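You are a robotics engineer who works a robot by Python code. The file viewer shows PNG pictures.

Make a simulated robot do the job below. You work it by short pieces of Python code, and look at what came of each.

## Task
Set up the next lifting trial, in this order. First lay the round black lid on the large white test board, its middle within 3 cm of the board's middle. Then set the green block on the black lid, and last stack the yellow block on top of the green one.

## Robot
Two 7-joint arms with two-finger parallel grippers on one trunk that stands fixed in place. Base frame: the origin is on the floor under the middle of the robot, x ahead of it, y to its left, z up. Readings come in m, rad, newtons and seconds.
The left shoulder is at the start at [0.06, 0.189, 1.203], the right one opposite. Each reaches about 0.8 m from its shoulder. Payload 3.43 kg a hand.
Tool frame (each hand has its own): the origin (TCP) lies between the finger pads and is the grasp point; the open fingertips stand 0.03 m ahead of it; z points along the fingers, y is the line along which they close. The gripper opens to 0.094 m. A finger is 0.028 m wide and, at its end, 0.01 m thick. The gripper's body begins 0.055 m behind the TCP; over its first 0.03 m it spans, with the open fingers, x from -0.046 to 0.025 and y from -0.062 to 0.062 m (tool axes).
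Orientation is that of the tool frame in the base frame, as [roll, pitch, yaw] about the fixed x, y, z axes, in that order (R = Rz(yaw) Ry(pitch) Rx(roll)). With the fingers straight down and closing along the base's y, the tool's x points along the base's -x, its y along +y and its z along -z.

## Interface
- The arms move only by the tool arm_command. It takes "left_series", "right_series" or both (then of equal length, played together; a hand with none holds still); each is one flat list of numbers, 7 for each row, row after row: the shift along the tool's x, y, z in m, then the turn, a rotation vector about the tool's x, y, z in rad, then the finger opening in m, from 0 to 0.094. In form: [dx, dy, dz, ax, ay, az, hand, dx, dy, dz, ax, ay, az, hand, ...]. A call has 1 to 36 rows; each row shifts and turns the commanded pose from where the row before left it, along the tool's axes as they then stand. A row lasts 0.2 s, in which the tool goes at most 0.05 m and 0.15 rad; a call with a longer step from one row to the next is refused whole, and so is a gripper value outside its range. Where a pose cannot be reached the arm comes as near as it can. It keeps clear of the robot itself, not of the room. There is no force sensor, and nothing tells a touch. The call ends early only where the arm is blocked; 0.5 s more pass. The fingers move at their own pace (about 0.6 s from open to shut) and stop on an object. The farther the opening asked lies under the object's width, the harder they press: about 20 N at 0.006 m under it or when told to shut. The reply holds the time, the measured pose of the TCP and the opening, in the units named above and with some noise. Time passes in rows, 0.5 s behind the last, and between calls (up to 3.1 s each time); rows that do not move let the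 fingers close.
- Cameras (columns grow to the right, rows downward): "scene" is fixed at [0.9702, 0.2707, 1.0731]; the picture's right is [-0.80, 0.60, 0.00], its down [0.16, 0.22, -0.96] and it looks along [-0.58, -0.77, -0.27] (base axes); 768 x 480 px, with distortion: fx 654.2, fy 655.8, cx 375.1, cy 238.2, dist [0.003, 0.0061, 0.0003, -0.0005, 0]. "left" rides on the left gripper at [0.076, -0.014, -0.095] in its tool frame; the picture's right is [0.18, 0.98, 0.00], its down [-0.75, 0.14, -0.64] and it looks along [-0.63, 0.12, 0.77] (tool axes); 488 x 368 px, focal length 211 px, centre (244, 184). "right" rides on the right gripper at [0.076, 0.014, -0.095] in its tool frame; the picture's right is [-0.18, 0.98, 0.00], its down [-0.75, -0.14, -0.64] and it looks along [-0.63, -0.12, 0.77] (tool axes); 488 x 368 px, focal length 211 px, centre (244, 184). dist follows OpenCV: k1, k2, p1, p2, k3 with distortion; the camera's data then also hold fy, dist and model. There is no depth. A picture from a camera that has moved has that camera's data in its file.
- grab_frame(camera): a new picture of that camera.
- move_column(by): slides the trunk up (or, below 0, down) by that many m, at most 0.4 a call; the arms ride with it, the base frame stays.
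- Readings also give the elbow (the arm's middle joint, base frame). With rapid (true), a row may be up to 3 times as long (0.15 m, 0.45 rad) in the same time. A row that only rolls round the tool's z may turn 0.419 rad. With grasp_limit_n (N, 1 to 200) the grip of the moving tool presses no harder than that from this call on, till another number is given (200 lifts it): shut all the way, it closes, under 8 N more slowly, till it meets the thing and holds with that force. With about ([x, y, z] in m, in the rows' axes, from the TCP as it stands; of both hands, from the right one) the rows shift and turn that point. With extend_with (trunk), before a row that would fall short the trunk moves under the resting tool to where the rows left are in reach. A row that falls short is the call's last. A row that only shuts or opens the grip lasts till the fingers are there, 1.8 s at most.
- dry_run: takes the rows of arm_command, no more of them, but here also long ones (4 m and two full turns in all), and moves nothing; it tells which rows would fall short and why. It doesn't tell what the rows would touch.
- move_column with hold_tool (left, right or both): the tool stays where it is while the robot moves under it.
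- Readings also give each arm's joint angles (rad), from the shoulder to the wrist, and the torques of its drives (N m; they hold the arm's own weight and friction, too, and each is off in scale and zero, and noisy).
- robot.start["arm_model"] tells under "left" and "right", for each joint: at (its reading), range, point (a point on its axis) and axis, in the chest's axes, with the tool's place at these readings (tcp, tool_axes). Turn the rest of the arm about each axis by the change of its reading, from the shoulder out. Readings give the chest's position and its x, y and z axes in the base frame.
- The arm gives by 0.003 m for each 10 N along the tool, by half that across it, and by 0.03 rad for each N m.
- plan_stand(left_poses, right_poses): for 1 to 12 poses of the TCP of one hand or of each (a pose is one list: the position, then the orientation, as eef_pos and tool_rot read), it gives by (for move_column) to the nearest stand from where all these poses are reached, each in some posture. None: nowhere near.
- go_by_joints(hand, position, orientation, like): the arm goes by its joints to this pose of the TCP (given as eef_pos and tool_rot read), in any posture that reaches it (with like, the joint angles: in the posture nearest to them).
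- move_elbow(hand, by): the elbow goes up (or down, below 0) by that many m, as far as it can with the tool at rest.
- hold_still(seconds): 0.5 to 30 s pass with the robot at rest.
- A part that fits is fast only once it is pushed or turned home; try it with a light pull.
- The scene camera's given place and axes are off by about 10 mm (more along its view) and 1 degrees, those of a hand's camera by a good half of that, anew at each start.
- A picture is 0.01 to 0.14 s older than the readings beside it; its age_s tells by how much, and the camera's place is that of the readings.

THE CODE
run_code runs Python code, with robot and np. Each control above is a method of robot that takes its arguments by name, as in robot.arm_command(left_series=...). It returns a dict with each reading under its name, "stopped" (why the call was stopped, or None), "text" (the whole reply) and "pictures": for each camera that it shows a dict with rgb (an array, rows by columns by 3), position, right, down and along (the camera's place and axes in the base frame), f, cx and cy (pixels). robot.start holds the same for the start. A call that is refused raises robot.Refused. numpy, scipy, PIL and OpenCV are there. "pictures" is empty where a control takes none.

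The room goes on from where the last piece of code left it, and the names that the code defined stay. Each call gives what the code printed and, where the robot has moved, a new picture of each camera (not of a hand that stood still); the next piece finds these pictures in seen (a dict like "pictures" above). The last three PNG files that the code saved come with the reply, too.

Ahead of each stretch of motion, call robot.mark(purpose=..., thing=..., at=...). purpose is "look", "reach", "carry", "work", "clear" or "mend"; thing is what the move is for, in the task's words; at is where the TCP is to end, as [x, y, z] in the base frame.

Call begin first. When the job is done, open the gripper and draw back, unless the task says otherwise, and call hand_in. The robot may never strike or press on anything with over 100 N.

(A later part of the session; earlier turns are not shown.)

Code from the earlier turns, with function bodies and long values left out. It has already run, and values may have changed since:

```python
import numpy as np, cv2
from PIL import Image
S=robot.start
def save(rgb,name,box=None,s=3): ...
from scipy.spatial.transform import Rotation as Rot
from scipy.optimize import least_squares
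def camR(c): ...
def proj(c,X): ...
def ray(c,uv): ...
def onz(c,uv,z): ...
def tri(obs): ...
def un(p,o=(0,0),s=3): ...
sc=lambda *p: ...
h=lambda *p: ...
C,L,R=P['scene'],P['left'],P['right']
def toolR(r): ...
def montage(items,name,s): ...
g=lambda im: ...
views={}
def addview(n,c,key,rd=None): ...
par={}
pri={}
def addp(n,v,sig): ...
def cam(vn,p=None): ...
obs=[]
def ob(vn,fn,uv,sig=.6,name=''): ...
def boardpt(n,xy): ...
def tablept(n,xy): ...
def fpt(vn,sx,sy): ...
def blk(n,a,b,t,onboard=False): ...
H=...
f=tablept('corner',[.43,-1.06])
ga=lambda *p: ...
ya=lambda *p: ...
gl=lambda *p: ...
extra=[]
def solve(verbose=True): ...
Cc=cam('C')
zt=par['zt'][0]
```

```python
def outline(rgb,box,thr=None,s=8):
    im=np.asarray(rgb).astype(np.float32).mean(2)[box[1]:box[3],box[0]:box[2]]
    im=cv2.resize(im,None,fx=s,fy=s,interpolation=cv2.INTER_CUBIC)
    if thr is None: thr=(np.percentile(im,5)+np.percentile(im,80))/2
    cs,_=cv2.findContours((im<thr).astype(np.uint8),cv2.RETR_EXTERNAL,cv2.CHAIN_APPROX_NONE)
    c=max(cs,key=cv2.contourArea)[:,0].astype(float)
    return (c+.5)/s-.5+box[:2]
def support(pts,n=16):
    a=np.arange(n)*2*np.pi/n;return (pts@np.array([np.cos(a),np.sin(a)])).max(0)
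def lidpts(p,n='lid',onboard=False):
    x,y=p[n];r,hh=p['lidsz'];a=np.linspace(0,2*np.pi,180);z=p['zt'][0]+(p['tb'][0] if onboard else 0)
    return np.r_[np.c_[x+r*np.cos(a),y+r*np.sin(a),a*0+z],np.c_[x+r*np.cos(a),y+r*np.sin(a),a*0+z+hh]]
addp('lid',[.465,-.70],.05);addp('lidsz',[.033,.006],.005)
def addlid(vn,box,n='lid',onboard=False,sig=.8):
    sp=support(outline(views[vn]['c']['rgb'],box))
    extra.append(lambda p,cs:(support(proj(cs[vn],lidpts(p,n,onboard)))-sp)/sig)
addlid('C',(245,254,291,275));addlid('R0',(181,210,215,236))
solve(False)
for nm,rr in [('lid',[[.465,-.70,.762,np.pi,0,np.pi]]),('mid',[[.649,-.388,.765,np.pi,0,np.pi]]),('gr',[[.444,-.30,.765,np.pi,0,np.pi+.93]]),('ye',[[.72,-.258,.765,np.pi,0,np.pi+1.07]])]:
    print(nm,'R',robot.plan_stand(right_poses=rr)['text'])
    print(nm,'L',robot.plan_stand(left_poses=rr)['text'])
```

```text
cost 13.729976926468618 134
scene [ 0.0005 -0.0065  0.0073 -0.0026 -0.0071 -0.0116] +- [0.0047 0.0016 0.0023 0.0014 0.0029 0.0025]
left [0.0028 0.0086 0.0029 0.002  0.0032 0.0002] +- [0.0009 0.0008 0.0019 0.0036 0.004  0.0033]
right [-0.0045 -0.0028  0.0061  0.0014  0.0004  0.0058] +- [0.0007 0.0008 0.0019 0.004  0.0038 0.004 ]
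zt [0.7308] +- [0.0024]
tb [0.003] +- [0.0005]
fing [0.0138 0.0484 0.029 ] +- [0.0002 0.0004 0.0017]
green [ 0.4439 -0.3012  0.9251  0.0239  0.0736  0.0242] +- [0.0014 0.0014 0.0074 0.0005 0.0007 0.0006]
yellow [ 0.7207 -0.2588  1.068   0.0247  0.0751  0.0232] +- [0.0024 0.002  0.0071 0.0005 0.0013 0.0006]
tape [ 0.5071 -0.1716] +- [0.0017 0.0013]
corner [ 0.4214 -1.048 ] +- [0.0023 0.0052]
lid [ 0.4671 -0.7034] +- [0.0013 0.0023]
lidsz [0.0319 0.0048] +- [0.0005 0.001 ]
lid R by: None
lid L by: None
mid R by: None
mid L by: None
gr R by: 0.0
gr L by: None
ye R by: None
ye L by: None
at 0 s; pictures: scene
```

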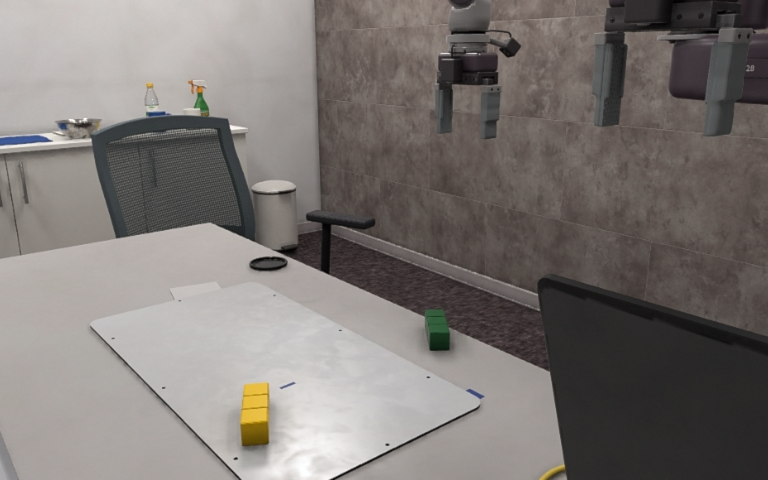

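```python
AM=S['arm_model']
def fk(hand,q,chest=None,full=False):
    m=AM[hand];Rr=np.eye(3);t=np.zeros(3);pts=[]
    for i in range(7):
        p=np.array(m['point'][i]);a=np.array(m['axis'][i]);a=a/np.linalg.norm(a)
        pts.append(Rr@p+t)
        Ri=Rot.from_rotvec(a*(q[i]-m['at'][i])).as_matrix()
        t=t+Rr@(p-Ri@p);Rr=Rr@Ri
    cp=np.array(S['chest position']) if chest is None else np.array(chest); CA=np.array(S['chest axes']).T
    pos=cp+CA@(Rr@np.array(m['tcp'])+t);Rm=CA@Rr@np.array(m['tool_axes']).T
    if full: return pos,Rm,cp+np.array(pts)@CA.T
    return pos,Rm
q0=np.array(S['right_joint angles']);print(fk('right',q0,full=True))
def ik(hand,pos,Rm,dz=0,q=None,marg=.02):
    rg=np.array(AM[hand]['range']);q=np.array(S[hand+'_joint angles']) if q is None else np.array(q)
    q=np.clip(q,rg[:,0]+marg+1e-4,rg[:,1]-marg-1e-4);ch=np.array(S['chest position'])+[0,0,dz]
    def r(x):
        p,M=fk(hand,x,ch);return np.r_[(p-pos),.2*Rot.from_matrix(M@Rm.T).as_rotvec(),1e-4*(x-q)]
    o=least_squares(r,q,bounds=(rg[:,0]+marg,rg[:,1]-marg));return o.x,np.linalg.norm(o.fun[:6])
D=np.diag([-1.,1,-1])
def ori(yaw,tilt=0,side=0):
    # yaw: heading of the tool's -x; tilt: fingers lean toward that heading (about the closing line)
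    return Rot.from_euler('z',yaw).as_matrix()@Rot.from_euler('y',-tilt).as_matrix()@Rot.from_euler('x',side).as_matrix()@D
rpy=lambda M:Rot.from_matrix(M).as_euler('xyz')
print(ori(0,.3)[:,2])
T={'lid':([.467,-.703,.76],-.90),'mid':([.649,-.388,.765],-.33),'yel':([.7207,-.259,.765],-.1)}
for n,(p,yw) in T.items():
    for dz in (0,-.1,-.15,-.2,-.25,-.3):
        print(n,dz,[ (t,round(ik('right',np.array(p),ori(yw,np.radians(t)),dz)[1],3)) for t in (0,10,15,20,25,30,40)])
```

```text
(array([ 0.1735, -0.5271,  0.9745]), array([[-1.    , -0.0005, -0.0001],
       [-0.0005,  1.    ,  0.0003],
       [ 0.0001,  0.0003, -1.    ]]), array([[ 0.061 , -0.189 ,  1.1027],
       [ 0.061 , -0.1891,  1.2027],
       [ 0.077 , -0.2371,  1.3532],
       [ 0.1255, -0.383 ,  1.4059],
       [ 0.1475, -0.4491,  1.344 ],
       [ 0.1735, -0.5272,  1.1795],
       [ 0.1735, -0.5271,  1.1095]]))
[ 0.2955  0.     -0.9553]
lid 0 [(0, np.float64(0.076)), (10, np.float64(0.055)), (15, np.float64(0.044)), (20, np.float64(0.034)), (25, np.float64(0.025)), (30, np.float64(0.016)), (40, np.float64(0.002))]
lid -0.1 [(0, np.float64(0.055)), (10, np.float64(0.03)), (15, np.float64(0.019)), (20, np.float64(0.008)), (25, np.float64(0.0)), (30, np.float64(0.0)), (40, np.float64(0.0))]
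lid -0.15 [(0, np.float64(0.052)), (10, np.float64(0.024)), (15, np.float64(0.012)), (20, np.float64(0.0)), (25, np.float64(0.0)), (30, np.float64(0.0)), (40, np.float64(0.0))]
lid -0.2 [(0, np.float64(0.053)), (10, np.float64(0.024)), (15, np.float64(0.01)), (20, np.float64(0.0)), (25, np.float64(0.0)), (30, np.float64(0.0)), (40, np.float64(0.0))]
lid -0.25 [(0, np.float64(0.057)), (10, np.float64(0.027)), (15, np.float64(0.013)), (20, np.float64(0.0)), (25, np.float64(0.0)), (30, np.float64(0.0)), (40, np.float64(0.0))]
lid -0.3 [(0, np.float64(0.064)), (10, np.float64(0.034)), (15, np.float64(0.019)), (20, np.float64(0.004)), (25, np.float64(0.0)), (30, np.float64(0.0)), (40, np.float64(0.0))]
mid 0 [(0, np.float64(0.051)), (10, np.float64(0.028)), (15, np.float64(0.017)), (20, np.float64(0.007)), (25, np.float64(0.0)), (30, np.float64(0.0)), (40, np.float64(0.0))]
mid -0.1 [(0, np.float64(0.033)), (10, np.float64(0.006)), (15, np.float64(0.0)), (20, np.float64(0.0)), (25, np.float64(0.0)), (30, np.float64(0.0)), (40, np.float64(0.0))]
mid -0.15 [(0, np.float64(0.032)), (10, np.float64(0.003)), (15, np.float64(0.0)), (20, np.float64(0.0)), (25, np.float64(0.0)), (30, np.float64(0.0)), (40, np.float64(0.0))]
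mid -0.2 [(0, np.float64(0.035)), (10, np.float64(0.005)), (15, np.float64(0.0)), (20, np.float64(0.0)), (25, np.float64(0.0)), (30, np.float64(0.0)), (40, np.float64(0.0))]
mid -0.25 [(0, np.float64(0.041)), (10, np.float64(0.01)), (15, np.float64(0.0)), (20, np.float64(0.0)), (25, np.float64(0.0)), (30, np.float64(0.0)), (40, np.float64(0.001))]
mid -0.3 [(0, np.float64(0.049)), (10, np.float64(0.018)), (15, np.float64(0.003)), (20, np.float64(0.0)), (25, np.float64(0.0)), (30, np.float64(0.0)), (40, np.float64(0.0))]
yel 0 [(0, np.float64(0.081)), (10, np.float64(0.059)), (15, np.float64(0.049)), (20, np.float64(0.039)), (25, np.float64(0.03)), (30, np.float64(0.021)), (40, np.float64(0.007))]
yel -0.1 [(0, np.float64(0.06)), (10, np.float64(0.036)), (15, np.float64(0.024)), (20, np.float64(0.013)), (25, np.float64(0.002)), (30, np.float64(0.0)), (40, np.float64(0.0))]
yel -0.15 [(0, np.float64(0.057)), (10, np.float64(0.03)), (15, np.float64(0.017)), (20, np.float64(0.005)), (25, np.float64(0.0)), (30, np.float64(0.0)), (40, np.float64(0.0))]
yel -0.2 [(0, np.float64(0.057)), (10, np.float64(0.029)), (15, np.float64(0.015)), (20, np.float64(0.002)), (25, np.float64(0.0)), (30, np.float64(0.0)), (40, np.float64(0.0))]
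yel -0.25 [(0, np.float64(0.062)), (10, np.float64(0.032)), (15, np.float64(0.018)), (20, np.float64(0.003)), (25, np.float64(0.0)), (30, np.float64(0.0)), (40, np.float64(0.0))]
yel -0.3 [(0, np.float64(0.068)), (10, np.float64(0.038)), (15, np.float64(0.024)), (20, np.float64(0.009)), (25, np.float64(0.0)), (30, np.float64(0.0)), (40, np.float64(0.0))]
at 0 s; pictures: none, as the robot has not moved
```

```python
from scipy.spatial.transform import Slerp
rad=np.radians
def rows_from(p0,R0,poses):
    out=[]
    for p,M,gw in poses:
        out+=list(R0.T@(p-p0))+list(Rot.from_matrix(R0.T@M).as_rotvec())+[float(gw)];p0,R0=p,M
    return [float(x) for x in out]
def lowcorner(M,sx=1): return M@np.array([sx*.014,0,.03])
Ml=ori(-.90,rad(23));Mm=ori(-.35,rad(23))
Mg=ori(par['green'][2]-np.pi/2,rad(18));Mg2=ori(par['yellow'][2]-np.pi/2,rad(18));My=ori(par['yellow'][2]-np.pi/2,rad(27))
mid=np.array([.649,-.388])
def tcp_for(xy,zlow,M,ahead):
    # lowest fingertip corner at height zlow, 'ahead' m short of xy along the heading
    hd=-M[:,0].copy();hd[2]=0;hd/=np.linalg.norm(hd)
    return np.r_[xy,zlow]-hd*ahead-lowcorner(M)
pl=tcp_for(par['lid'],.732,Ml,.003);pm=tcp_for(mid,.735,Mm,.003)
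pg=tcp_for(par['green'][:2],.736,Mg,.009);pg2=tcp_for(mid,.745,Mg2,.009)
py=tcp_for(par['yellow'][:2],.738,My,.007);py2=tcp_for(mid,.768,My,.007)
up=np.array([0,0,1.])
seq=[(pl-.06*Ml[:,2],Ml),(pl,Ml),(pl+.05*up,Ml),(pm+.05*up,Mm),(pm,Mm),(pm+.07*up,Mm),(pg-.06*Mg[:,2],Mg),(pg,Mg),(pg+.05*up,Mg),(pg2+.04*up,Mg2),(pg2,Mg2),(pg2+.06*up,Mg2),(py-.06*My[:,2],My),(py,My),(py+.07*up,My),(py2+.04*up,My),(py2,My),(py2-.1*My[:,2],My)]
q=q0
for p,M in seq:
    q,e=ik('right',p,M,-.15,q);print(p,q,round(e,4))
p0=np.array(S['right_eef_pos']);R0=toolR(S['right_tool_rot'])
r=robot.dry_run(right_series=rows_from(p0,R0,[(p+.15*up,M,.094) for p,M in seq]));print(r['text'])
Lc=cam('L0');print('laptop hinge',onz(Lc,h(835,612),.745),onz(Lc,h(935,308),.745))
```

```text
[ 0.4514 -0.6836  0.8203] [ 0.9033  1.0944  0.2596  0.7869  0.0021  0.5993 -0.0043] 0.0
[ 0.466  -0.7019  0.7651] [ 0.9032  1.4356  0.077   0.5415  0.0018  0.6862 -0.0039] 0.0
[ 0.466  -0.7019  0.8151] [ 0.9032  1.2962  0.0855  0.6443  0.0017  0.7142 -0.0038] 0.0
[ 0.6473 -0.3874  0.8181] [ 0.3231  1.0768  0.1962  0.9417 -0.0212  0.5257  0.0436] 0.0
[ 0.6473 -0.3874  0.7681] [ 0.3231  1.197   0.1915  0.8862 -0.0237  0.4658  0.0464] 0.0
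[ 0.6473 -0.3874  0.8381] [ 0.3231  1.0445  0.1719  0.9715 -0.0203  0.5525  0.0425] 0.0
[ 0.4251 -0.287   0.8259] [ 0.1891 -0.0076  1.1794  1.4669 -0.5642  0.2578  0.9866] 0.0
[ 0.44   -0.2982  0.7689] [ 0.2135  0.1587  1.305   1.2256 -0.6705  0.21    1.0736] 0.0
[ 0.44   -0.2982  0.8189] [ 0.2135  0.0686  1.1597  1.3957 -0.519   0.2642  0.9179] 0.0
[ 0.6447 -0.3856  0.8179] [ 0.305   1.0521  0.4344  0.5772 -0.0873  0.7715  0.2514] 0.0
[ 0.6447 -0.3856  0.7779] [ 0.305   1.1539  0.4176  0.5397 -0.0919  0.7242  0.2577] 0.0
[ 0.6447 -0.3856  0.8379] [ 0.305   1.0127  0.4224  0.6039 -0.0852  0.7961  0.2484] 0.0
[ 0.6897 -0.2417  0.8245] [ 0.0148  1.0052  0.5377  0.5324 -0.3485  0.6736  0.7189] 0.0
[ 0.7135 -0.2549  0.7711] [ 0.0372  1.3801  0.2556  0.3765 -0.312   0.7268  0.6579] 0.0
[ 0.7135 -0.2549  0.8411] [ 0.0372  1.1757  0.3084  0.4711 -0.2939  0.7812  0.6331] 0.0
[ 0.6419 -0.3841  0.8411] [ 0.2926  0.842   0.5535  0.7924 -0.1993  0.4998  0.3638] 0.0
[ 0.6419 -0.3841  0.8011] [ 0.2926  0.9339  0.553   0.7597 -0.2235  0.4424  0.3909] 0.0
[ 0.6021 -0.3622  0.8902] [ 0.2727  0.5795  0.5764  1.103  -0.2491  0.4341  0.433 ] 0.0
every row is in reach
laptop hinge [0.6983 0.1002 0.745 ] [0.4372 0.0854 0.745 ]
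at 0 s; pictures: scene
```

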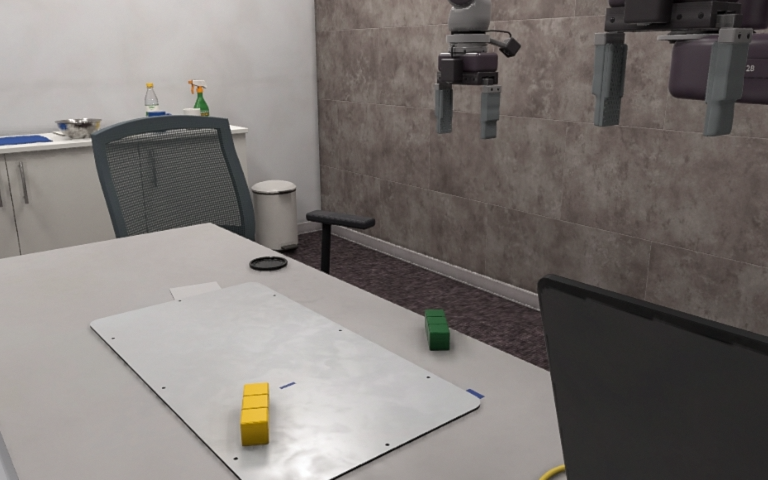

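```python
cur=dict(p=np.array(S['right_eef_pos']),R=toolR(S['right_tool_rot']),g=.094)
def path(wps,blend=.6):
    # wps: (pos, R, grip, seconds); corners are rounded over 'blend' seconds
    p0,R0,g0=cur['p'],cur['R'],cur['g'];ts=[0];X=[np.r_[p0,0,0,0,g0]]
    for p,M,gw,dt in wps:
        ts.append(ts[-1]+dt);X.append(np.r_[p,Rot.from_matrix(R0.T@M).as_rotvec(),gw])
    X=np.array(X);n=int(np.ceil((ts[-1]+blend)/.2-1e-6));ts=np.array(ts)*(n*.2-blend)/ts[-1]
    k=np.linspace(0,blend,31);w=np.sin(np.pi*k/blend)**1+1e-9;w/=w.sum();out=[]
    for i in range(1,n+1):
        x=np.array([np.interp(i*.2-k,ts,X[:,j])@w for j in range(7)])
        out.append((x[:3],R0@Rot.from_rotvec(x[3:6]).as_matrix(),float(np.clip(x[6],0,.094))))
    return out
def show(r):
    p=np.array(r['right_eef_pos']);M=toolR(r['right_tool_rot'])
    print('stopped',r['stopped'],'t',r['clock'],'pos',p,'err mm',(p-cur['p'])*1e3,'rot err',Rot.from_matrix(M@cur['R'].T).as_rotvec(),'grip',r['right_gripper_width'])
    print('  q',r['right_joint angles'],'tq',r['right_joint torques'],'chest',r['chest position'])
def go(wps,blend=.6,**kw):
    global last
    ps=path(wps,blend);rows=rows_from(cur['p'],cur['R'],ps);A=np.array(rows).reshape(-1,7)
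    assert np.linalg.norm(A[:,:3],axis=1).max()<.05 and np.linalg.norm(A[:,3:6],axis=1).max()<.15,A
    last=robot.arm_command(right_series=rows,**kw)
    cur.update(p=ps[-1][0],R=ps[-1][1],g=ps[-1][2]);show(last);return last
def grip(gw,n=1,**kw):
    global last
    last=robot.arm_command(right_series=[0,0,0,0,0,0,gw]*n,**kw);cur['g']=gw;show(last);return last
pre=pl-.06*Ml[:,2]
robot.mark(purpose='reach',thing='round black lid',at=[float(x) for x in pl])
r1=robot.move_column(by=-.15);print(r1['text'])
cur.update(p=np.array(r1['right_eef_pos']),R=toolR(r1['right_tool_rot']))
r2=go([(pre,Ml,.094,1.8)])
```

```text
clock: 2.4
left_eef_pos: [0.4103, -0.0543, 0.8914]
left_tool_rot: [3.14, -0.002, 3.141]
left_gripper_width: 0.0941
left_joint angles: [-0.602, 0.518, 0.297, 1.599, 0.0, 0.73, 0.604]
left_joint torques: [-0.91, -13.03, -8.02, -5.36, 0.16, -0.07, 0.05]
left_elbow: [0.2413, 0.0635, 1.2756]
right_eef_pos: [0.174, -0.5291, 0.8235]
right_tool_rot: [3.14, -0.003, 3.14]
right_gripper_width: 0.0939
right_joint angles: [1.248, 0.325, 0.707, 1.646, -0.002, 0.464, -1.246]
right_joint torques: [0.61, -11.12, -8.25, -3.84, -0.11, -0.07, -0.04]
right_elbow: [0.1255, -0.3828, 1.259]
trunk travel left (down, up): [-0.625, 0.365]
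chest position: [0.0002, -0.0024, 1.0543]
chest axes: [[1.0, 0.0, -0.0008], [0.0, 1.0, 0.0017], [0.0008, -0.0017, 1.0]]
stopped None t 5.8 pos [ 0.4508 -0.6818  0.823 ] err mm [-0.6049  1.7838  2.6843] rot err [ 0.001  -0.0022  0.0034] grip 0.0939
  q [0.902, 1.058, 0.286, 0.812, 0.007, 0.581, -0.01] tq [0.45, -18.35, -11.4, -6.3, -0.15, -0.46, 0.0] chest [0.0018, -0.0018, 1.0537]
at 6 s; pictures: scene, right, left
```

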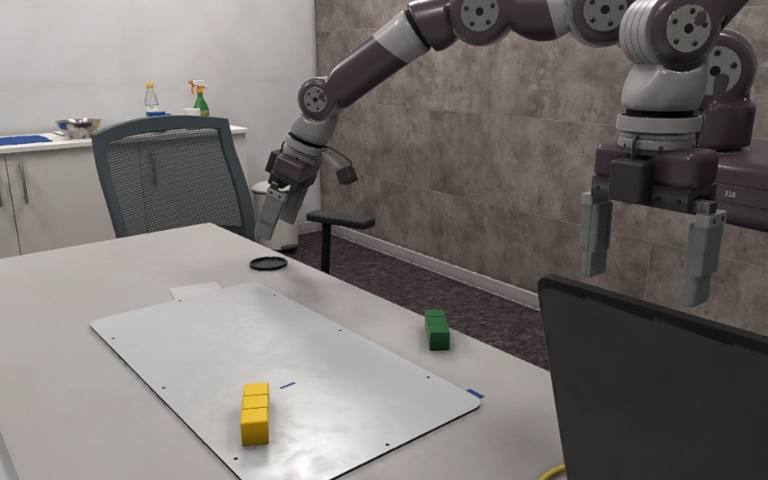

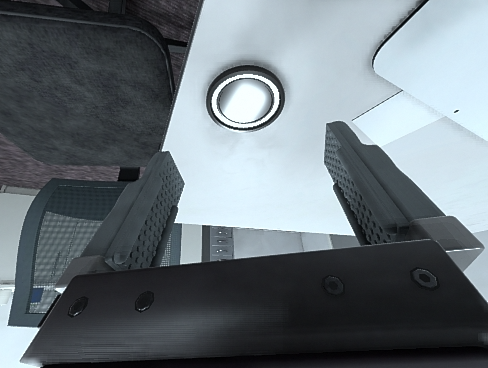

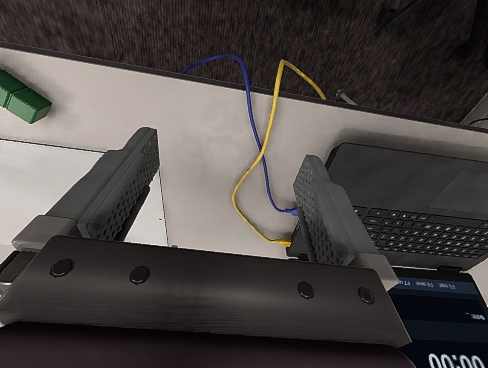

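```python
rd=robot.grab_frame(camera='right');print(rd.keys())
R1=rd['pictures']['right'];print(R1['position'],seen['right']['position'])
addview('R1',seen['right'],'right',r2);addview('L1',seen['left'],'left',r1)
C1=seen['scene']
def overlay(rgb,box,s,name,pts=(),col=(255,0,0)):
    im=np.array(Image.fromarray(np.asarray(rgb).astype(np.uint8)).crop(box).resize(((box[2]-box[0])*s,(box[3]-box[1])*s),Image.BICUBIC))
    for p in pts:
        q=(np.array(p)+.5-box[:2])*s-.5;cv2.circle(im,(int(round(q[0])),int(round(q[1]))),2,col,-1)
    Image.fromarray(im).save(name)
overlay(seen['right']['rgb'],(190,50,300,145),10,'a.png',proj(cam('R1'),lidpts(par)[::6]))
overlay(seen['right']['rgb'],(340,0,488,160),7,'b.png',proj(cam('R1'),np.array([np.r_[par[k],.734] for k in ('h1','h8')])))
fp=np.array([fpt('R1',sx,sy)(par) for sx in(1,-1) for sy in (1,-1)])
overlay(C1['rgb'],(235,180,325,280),10,'c.png',proj(cam('C'),fp))
```

```text
dict_keys(['stopped', 'text', 'taken', 'pictures'])
[ 0.3934 -0.5881  0.879 ] [ 0.3934 -0.5881  0.879 ]
at 6 s; pictures: a.png, b.png, c.png
```

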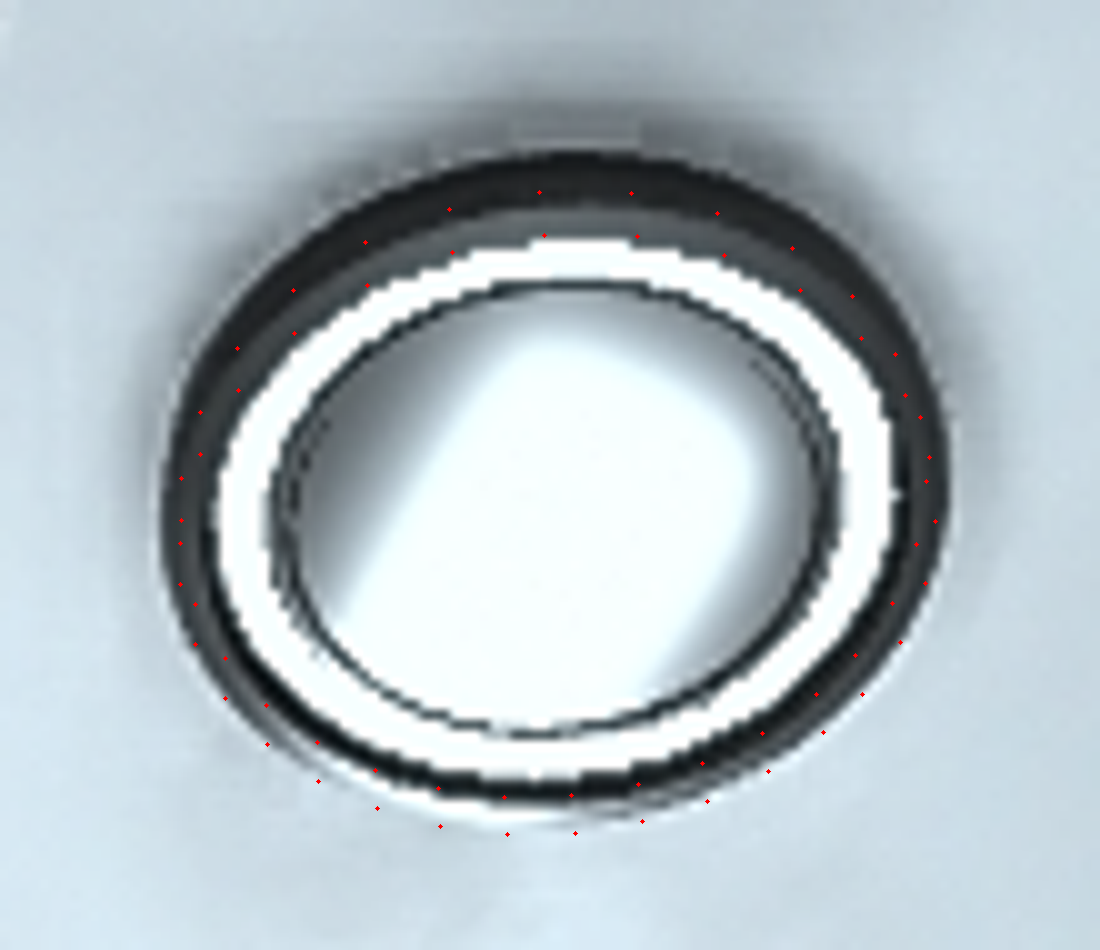

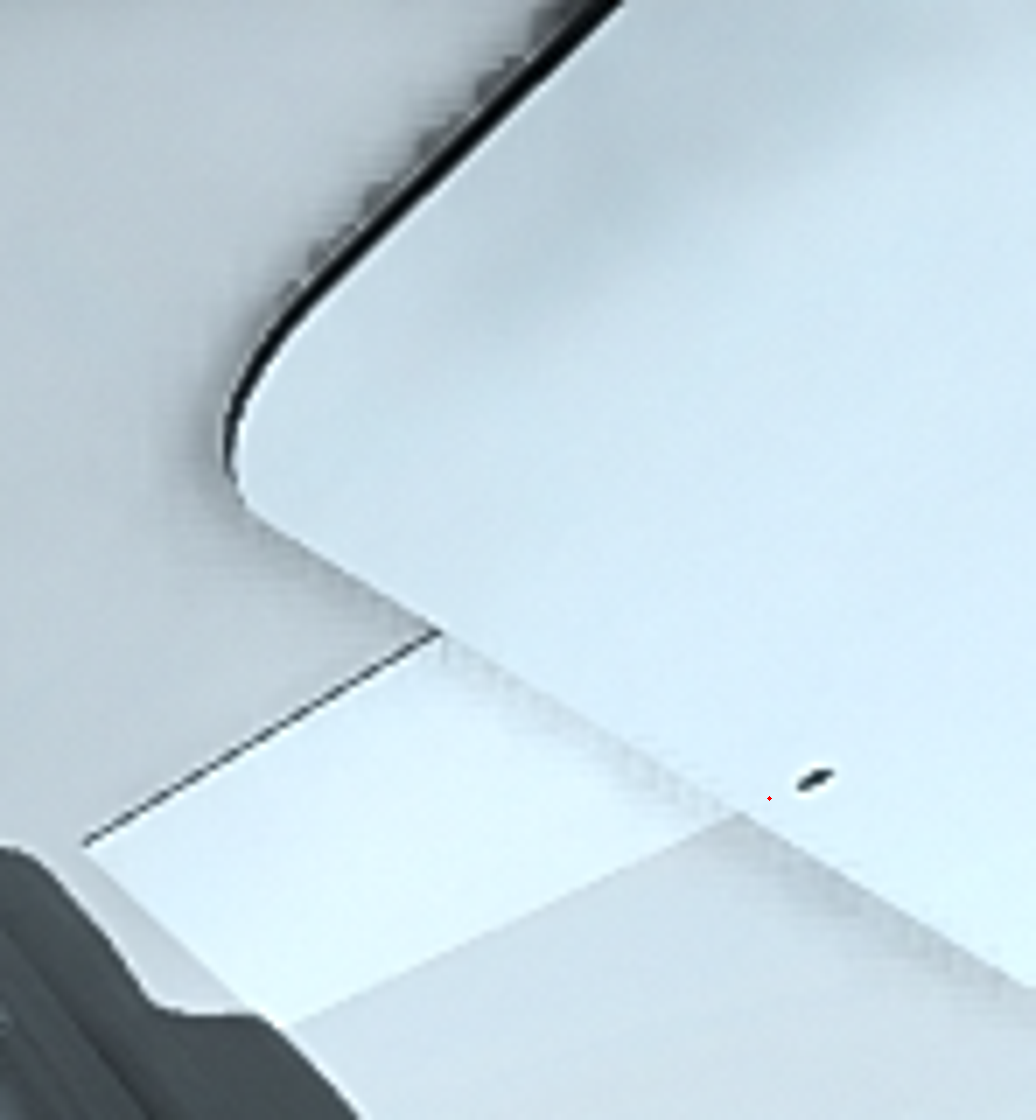

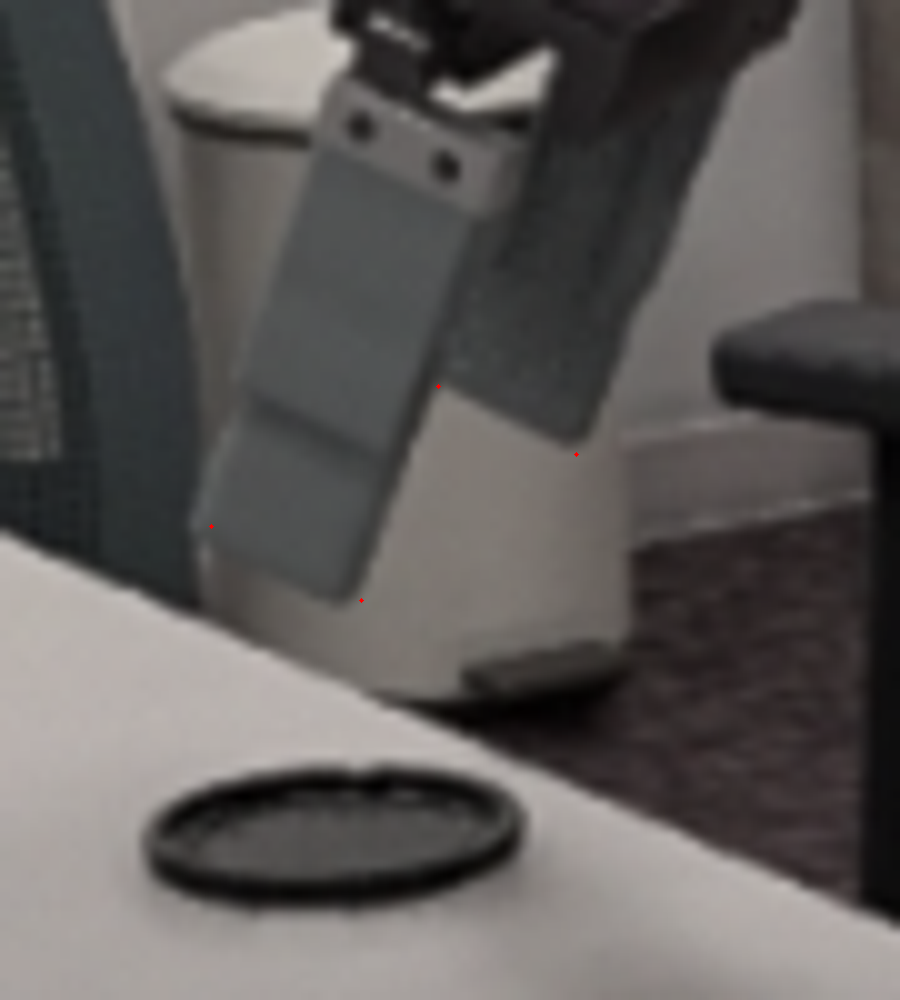

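```python
la=lambda *p:un(p,(190,50),10); lb=lambda *p:un(p,(340,0),7); lc=lambda *p:un(p,(235,180),10)
E=np.array([la(*p) for p in [(580,150),(450,172),(330,228),(230,325),(175,430),(160,520),(178,615),(232,703),(310,770),(620,820),(740,788),(850,715),(925,610),(952,490),(930,370),(870,272),(780,198),(680,160)]],np.float32)
el=cv2.fitEllipse(E);print(el)
a=np.linspace(0,2*np.pi,200);th=np.radians(el[2])
EP=np.array(el[0])+np.c_[el[1][0]/2*np.cos(a),el[1][1]/2*np.sin(a)]@np.array([[np.cos(th),np.sin(th)],[-np.sin(th),np.cos(th)]])
sp1=support(EP)
extra.append(lambda p,cs:(support(proj(cs['R1'],lidpts(p)))-sp1)/.7)
def toprim(p):
    x,y=p['lid'];r,hh=p['lidsz'];a=np.linspace(0,2*np.pi,180);return np.c_[x+r*np.cos(a),y+r*np.sin(a),a*0+p['zt'][0]+hh]
extra.append(lambda p,cs:np.array([(proj(cs['R1'],toprim(p))[:,1].min()-la(570,203)[1])/.6]))
ob('R1',boardpt('h8',0),lb(815,780),.6,'h8')
f=tablept('hp1',[.58,-.7]);ob('C',f,sc(468,246),.7,'p1');ob('R1',f,lb(85,845),.7,'p1');ob('R0',f,h(658,739),1,'p1')
f=boardpt('hp2',[.65,-.63]);ob('C',f,sc(345,300),.8,'p2');ob('R1',f,lb(738,815),1,'p2')
f=boardpt('hp3',[.59,-.63]);ob('C',f,sc(483,265),.8,'p3');ob('R1',f,lb(440,632),1,'p3')
ob('C',fpt('R1',1,-1),lc(578,447),.6,'fC1');ob('C',fpt('R1',1,1),lc(354,596),.7,'fC1')
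solve(False)
print(par['h2'],par['h6'],par['h4'],par['h8'])
```

```text
((245.3755645751953, 98.86133575439453), (67.76891326904297, 79.54396057128906), 79.48693084716797)
cost 27.996423752763203 171
scene [ 0.0003 -0.0066  0.0058 -0.002  -0.0054 -0.0115] +- [0.003  0.001  0.0018 0.0009 0.0022 0.0021]
left [ 0.0023  0.0085  0.004   0.0015  0.0045 -0.0005] +- [0.0008 0.0006 0.0017 0.0026 0.0035 0.0025]
right [-0.005  -0.0031  0.0077 -0.0004 -0.0003  0.0049] +- [0.0005 0.0004 0.0016 0.0027 0.0023 0.0018]
zt [0.73] +- [0.0016]
tb [0.0029] +- [0.0004]
fing [0.0137 0.0481 0.0297] +- [0.0002 0.0003 0.0015]
green [ 0.4438 -0.3005  0.9262  0.0238  0.0734  0.0243] +- [0.001  0.0008 0.0073 0.0005 0.0006 0.0005]
yellow [ 0.7203 -0.2579  1.0685  0.0247  0.075   0.0231] +- [0.0016 0.0014 0.007  0.0005 0.0012 0.0006]
tape [ 0.5068 -0.1712] +- [0.0014 0.001 ]
corner [ 0.4217 -1.0454] +- [0.0018 0.0031]
lid [ 0.467  -0.7021] +- [0.0005 0.0008]
lidsz [0.0325 0.0051] +- [0.0003 0.0006]
  res R1 p3 [0.9782 2.069 ]
[ 0.5309 -0.3907] [ 0.7671 -0.3834] [ 0.6422 -0.1514] [ 0.6558 -0.6234]
at 6 s; pictures: none, as the robot has not moved
```

```python
for vn,rr in (('R0',S),('R1',r2)):
    v=views[vn];print(vn,v['Rt'].T@(v['c']['position']-v['pt']),Rot.from_matrix(v['Rt'].T@camR(v['c'])).as_rotvec(), 'fk-read',fk('right',rr['right_joint angles'],rr['chest position'])[0]-v['pt'])
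for vn,rr in (('L0',S),('L1',r1)):
    v=views[vn];print(vn,v['Rt'].T@(v['c']['position']-v['pt']),Rot.from_matrix(v['Rt'].T@camR(v['c'])).as_rotvec())
for i in range(3):
    g_=robot.grab_frame(camera='right');print(g_['text'],g_['pictures']['right']['position'],g_['pictures']['right']['along'])
print(r2['text'])
```

```text
R0 [ 0.0777  0.0146 -0.0927] [-0.5078 -0.6104  1.6744] fk-read [-0.0001  0.0021  0.    ]
R1 [ 0.0784  0.0138 -0.0942] [-0.5053 -0.6124  1.6752] fk-read [-0.001   0.0027  0.002 ]
L0 [ 0.0768 -0.0144 -0.0954] [-0.5799 -0.4819  1.3235]
L1 [ 0.0768 -0.0118 -0.0957] [-0.5803 -0.4813  1.3241]
taken [ 0.3934 -0.5881  0.879 ] [ 0.4572 -0.7628 -0.4573]
taken [ 0.3934 -0.5881  0.879 ] [ 0.4572 -0.7628 -0.4573]
taken [ 0.3934 -0.5881  0.879 ] [ 0.4572 -0.7628 -0.4573]
clock: 5.8
left_eef_pos: [0.4105, -0.0525, 0.8909]
left_tool_rot: [3.14, -0.002, 3.141]
left_gripper_width: 0.0941
left_joint angles: [-0.6, 0.517, 0.297, 1.6, 0.0, 0.728, 0.602]
left_joint torques: [-0.88, -13.3, -8.3, -5.49, 0.12, 0.02, -0.01]
left_elbow: [0.2371, 0.0665, 1.2762]
right_eef_pos: [0.4508, -0.6818, 0.823]
right_tool_rot: [3.139, 0.402, 2.244]
right_gripper_width: 0.0939
right_joint angles: [0.902, 1.058, 0.286, 0.812, 0.007, 0.581, -0.01]
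right_joint torques: [0.45, -18.35, -11.4, -6.3, -0.15, -0.46, 0.0]
right_elbow: [0.2456, -0.4273, 1.1367]
right joints allow a turn about the tool's z of: [2.967, -2.967]
trunk travel left (down, up): [-0.625, 0.365]
chest position: [0.0018, -0.0018, 1.0537]
chest axes: [[1.0, 0.0, -0.0015], [0.0, 1.0, 0.002], [0.0015, -0.002, 1.0]]
at 6 s; pictures: none, as the robot has not moved
```

```python
MR={'right':Rot.from_rotvec([-0.5065,-0.6114,1.6748]).as_matrix(),'left':Rot.from_rotvec([-0.5801,-0.4816,1.3238]).as_matrix()}
MO={'right':np.array([.0763,.014,-.0947]),'left':np.array([.0763,-.014,-.0947])}
def tcp_of(c,key='right'):
    Rt=camR(c)@MR[key].T;return c['position']-Rt@MO[key],Rt
def addview(n,c,key,rd=None):
    pt,Rt=tcp_of(c,key);views[n]=dict(c=c,key=key,Rt=Rt,pt=pt)
for vn,v in views.items():
    if v['key']!='scene': v['pt'],v['Rt']=tcp_of(v['c'],v['key']);print(vn,v['pt'],rpy(v['Rt']))
solve(False)
```

```text
L0 [ 0.4101 -0.053   1.0423] [3.1404 0.0001 3.1411]
R0 [ 0.1722 -0.5284  0.9726] [ 3.1388 -0.0027  3.1409]
R1 [ 0.4494 -0.6806  0.8217] [3.1398 0.4017 2.2431]
L1 [ 0.4098 -0.0521  0.8924] [ 3.1396 -0.0022  3.1408]
cost 31.005204285031187 171
scene [ 0.0024 -0.008   0.0076  0.001  -0.0063 -0.0148] +- [0.003  0.001  0.0018 0.0009 0.0022 0.0021]
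left [ 0.0027  0.0077  0.0038 -0.0013  0.0044  0.0004] +- [0.0008 0.0006 0.0017 0.0026 0.0035 0.0025]
right [-0.0031 -0.0026  0.0101 -0.0025 -0.0045  0.0047] +- [0.0005 0.0004 0.0016 0.0027 0.0023 0.0018]
zt [0.7289] +- [0.0016]
tb [0.0031] +- [0.0004]
fing [0.0137 0.0481 0.03  ] +- [0.0002 0.0003 0.0015]
green [ 0.4433 -0.3005  0.9242  0.0238  0.0734  0.0245] +- [0.001  0.0008 0.0073 0.0005 0.0006 0.0005]
yellow [ 0.7204 -0.2589  1.065   0.0247  0.0748  0.0232] +- [0.0016 0.0014 0.007  0.0005 0.0012 0.0006]
tape [ 0.5065 -0.1713] +- [0.0014 0.001 ]
corner [ 0.4204 -1.0422] +- [0.0018 0.0031]
lid [ 0.4669 -0.7004] +- [0.0005 0.0008]
lidsz [0.0323 0.0051] +- [0.0003 0.0006]
  res C p3 [ 1.7104 -0.2249]
  res R1 p3 [1.1087 2.2851]
at 6 s; pictures: none, as the robot has not moved
```

```python
cur['p'],cur['R']=views['R1']['pt'].copy(),views['R1']['Rt'].copy()
pl=tcp_for(par['lid'],.7300,Ml,.003);print(pl)
robot.mark(purpose='reach',thing='round black lid',at=[float(x) for x in pl])
r3=go([(pl-.012*Ml[:,2],Ml,.084,.6),(pl,Ml,.082,.5)],blend=.4)
```

```text
[ 0.4657 -0.699   0.7631]
stopped None t 7.8 pos [ 0.4663 -0.7002  0.7637] err mm [ 0.5897 -1.2178  0.6146] rot err [-0.0031  0.0029  0.0046] grip 0.0818
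  q [0.899, 1.401, 0.126, 0.539, -0.007, 0.67, 0.002] tq [0.44, -20.31, -11.11, -5.94, -0.13, -0.58, 0.0] chest [0.002, -0.002, 1.0537]
at 8 s; pictures: scene, right
```

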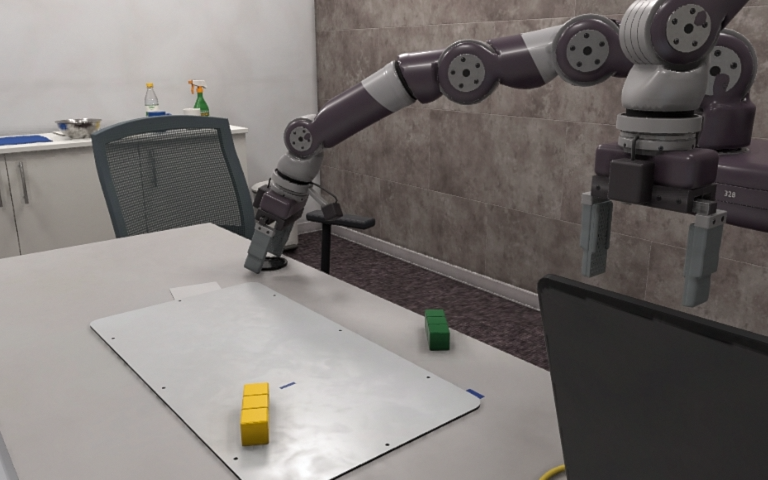

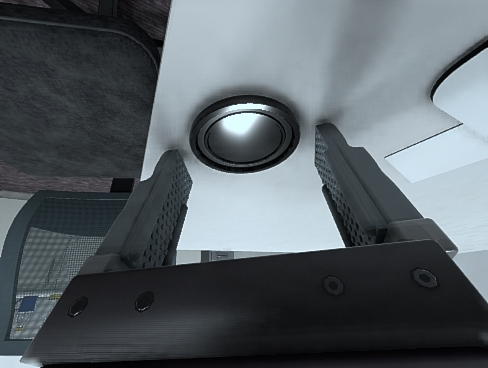

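```python
addview('R2',seen['right'],'right');v=views['R2'];print(v['pt'],v['pt']-cur['p'],rpy(v['Rt']))
def fcorners(v,gw): return np.array([v['pt']+v['Rt']@(np.array([sx*par['fing'][0],sy*(par['fing'][1]-.047+gw/2),par['fing'][2]])) for sx in(1,-1) for sy in (1,-1)])
fp=fcorners(v,.0818);print(fp)
overlay(seen['right']['rgb'],(150,80,350,200),7,'a.png',np.r_[proj(cam('R2'),lidpts(par)[::6]),proj(cam('R2'),fp)])
overlay(seen['scene']['rgb'],(230,225,310,290),14,'b.png',proj(cam('C'),fp))
```

```text
[ 0.4651 -0.6995  0.7628] [-0.0006 -0.0005 -0.0003] [-3.1371  0.3989  2.2461]
[[ 0.4972 -0.6726  0.7296]
 [ 0.4315 -0.725   0.73  ]
 [ 0.513  -0.6923  0.7403]
 [ 0.4473 -0.7448  0.7407]]
at 8 s; pictures: a.png, b.png
```

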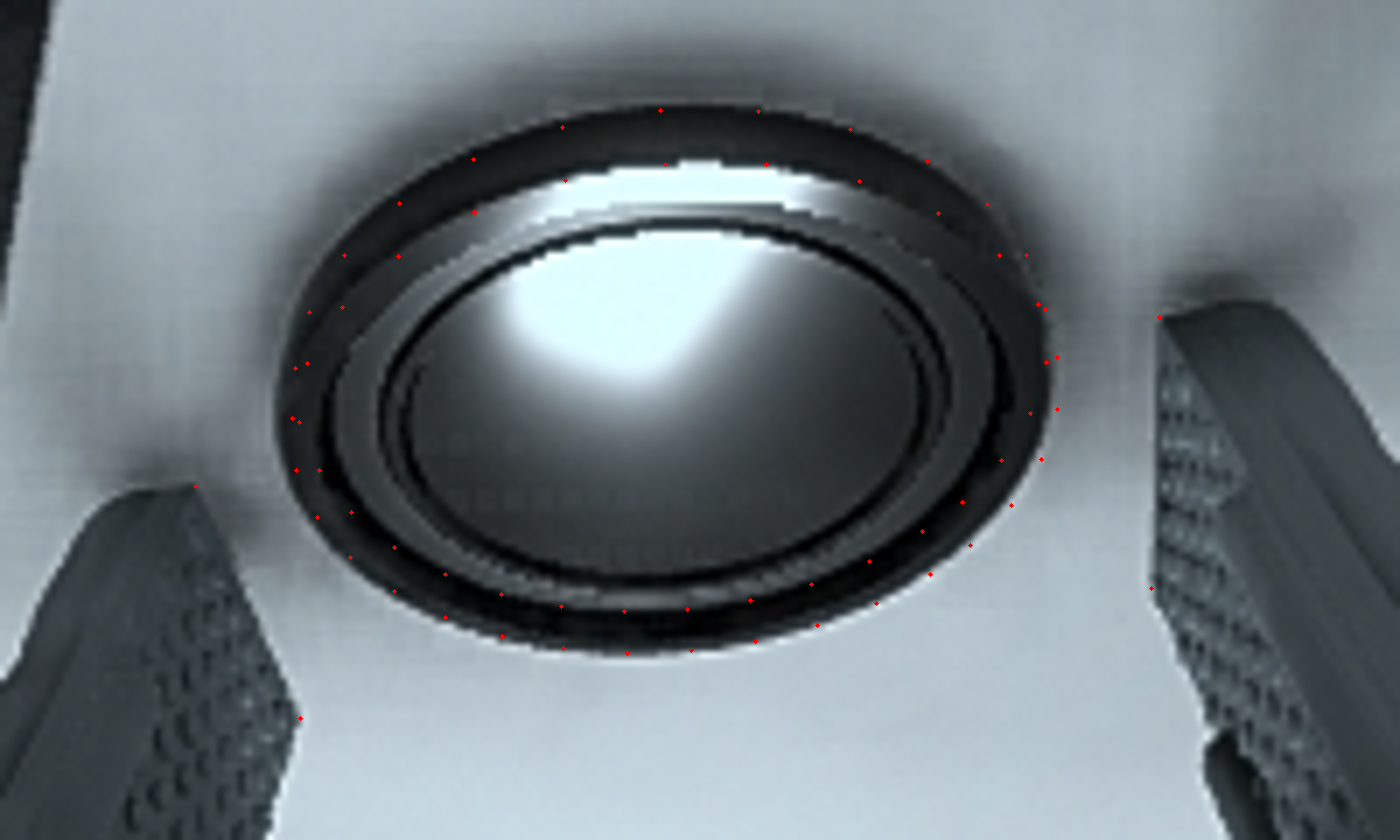

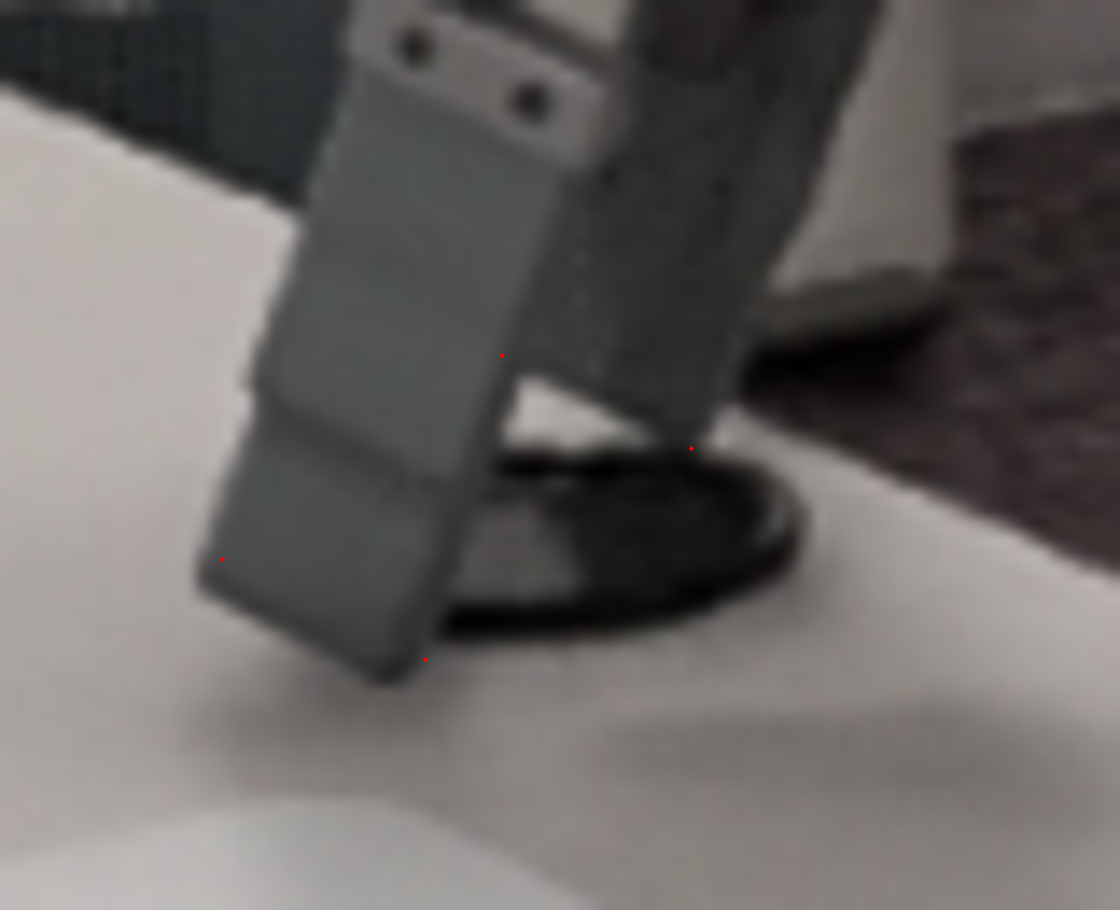

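```python
r4=grip(0.0,grasp_limit_n=15)
```

```text
stopped None t 8.9 pos [ 0.4663 -0.7001  0.7641] err mm [ 0.5897 -1.1178  1.0146] rot err [-0.0049  0.0004  0.003 ] grip 0.0645
  q [0.899, 1.395, 0.133, 0.546, -0.002, 0.661, -0.002] tq [0.64, -18.88, -10.7, -5.65, -0.09, -0.23, -0.05] chest [0.0019, -0.0018, 1.0537]
at 9 s; pictures: scene, right
```

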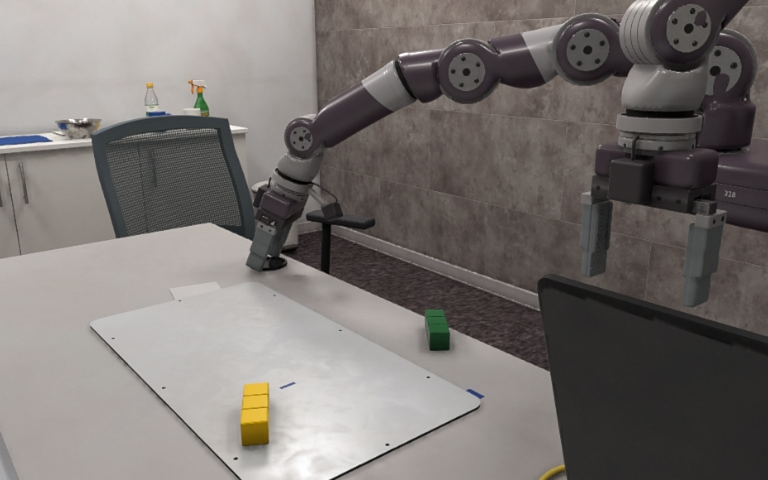

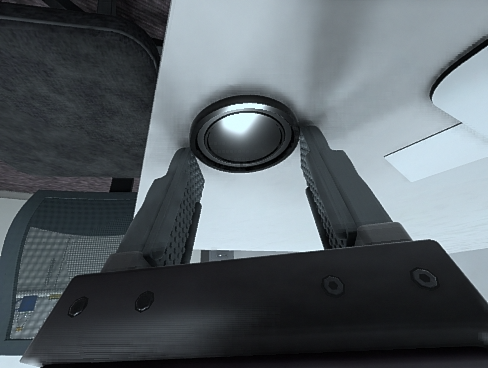

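```python
addview('R3',seen['right'],'right');print(views['R3']['pt'])
mid=(par['h2']+par['h6']+par['h4']+par['h8'])/4;print('mid',mid,(par['h1']+par['h3']+par['h5']+par['h7'])/4)
pm=tcp_for(mid,.7300+.003,Mm,.003)
robot.mark(purpose='carry',thing='round black lid',at=[float(x) for x in pm])
dirn=(pm-pl)/np.linalg.norm(pm-pl)
r5=go([(pl+.012*up,Ml,0,.3),(pl+.03*up+.01*dirn,Ml,0,.3)],blend=.4)
```

```text
[ 0.4661 -0.7001  0.7623]
mid [ 0.6488 -0.3872] [ 0.6486 -0.3874]
stopped None t 10.2 pos [ 0.472  -0.6919  0.7952] err mm [ 1.2696 -1.566   2.0316] rot err [-0.0033  0.0016  0.003 ] grip 0.0645
  q [0.883, 1.274, 0.175, 0.627, -0.014, 0.66, 0.023] tq [0.4, -19.23, -11.42, -6.47, -0.05, -0.45, -0.01] chest [0.002, -0.0019, 1.0537]
at 10 s; pictures: scene, right
```

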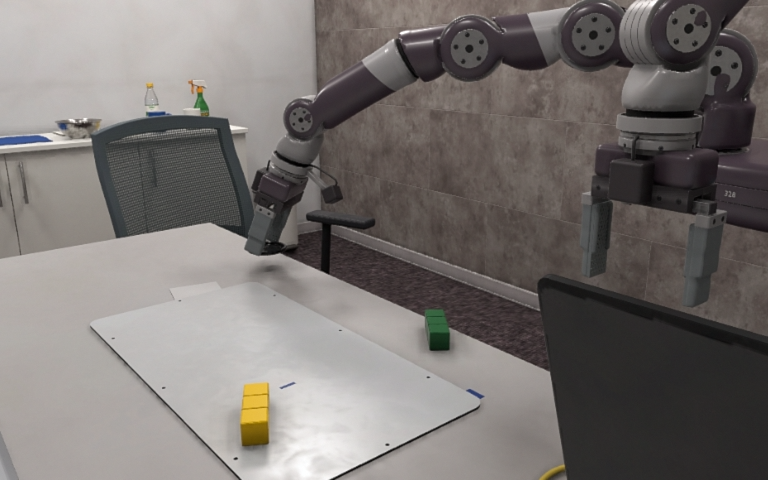

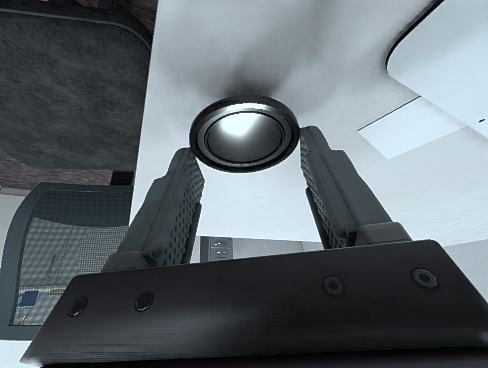

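```python
addview('R4',seen['right'],'right');print(views['R4']['pt']-cur['p'])
pm[2]=.7623+.0035
robot.mark(purpose='carry',thing='round black lid',at=[float(x) for x in pm])
r6=go([(pm+.035*up,Mm,0,1.9),(pm+.008*up,Mm,0,.5),(pm,Mm,0,.4)],blend=.5)
addview('R5',seen['right'],'right') if False else None
```

```text
[-0.0012 -0.001   0.0002]
stopped None t 13.8 pos [ 0.6476 -0.3873  0.7677] err mm [ 0.5635 -0.687   1.9   ] rot err [-0.0019 -0.001  -0.0012] grip 0.0001
  q [0.321, 1.15, 0.318, 0.787, -0.03, 0.485, 0.052] tq [0.48, -18.4, -10.42, -5.43, -0.09, -0.58, -0.02] chest [0.0027, -0.0015, 1.0546]
at 14 s; pictures: scene, right
```

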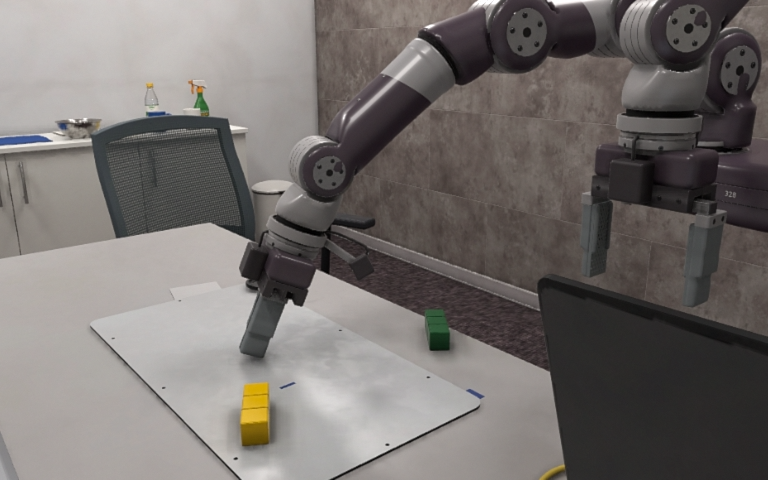

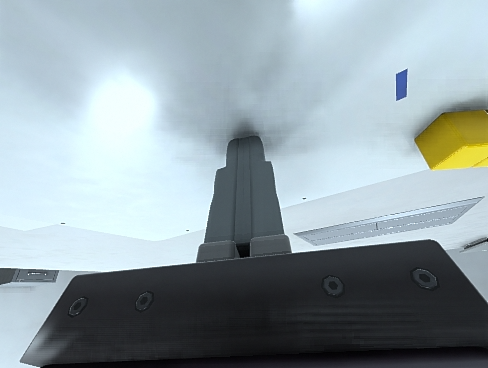

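```python
addview('R5',seen['right'],'right');print(views['R5']['pt'],views['R5']['pt']-cur['p'])
overlay(seen['scene']['rgb'],(200,250,330,330),10,'a.png')
overlay(seen['right']['rgb'],(0,0,488,368),3,'b.png')
gl_=robot.grab_frame(camera='left')['pictures']['left']
overlay(gl_['rgb'],(0,0,244,250),4,'c.png')
print(onz(cam('C'),(246,285),.735))
```

```text
[ 0.6458 -0.3868  0.7664] [-0.0013 -0.0002  0.0006]
[ 0.5516 -0.6144  0.735 ]
at 14 s; pictures: a.png, b.png, c.png
```

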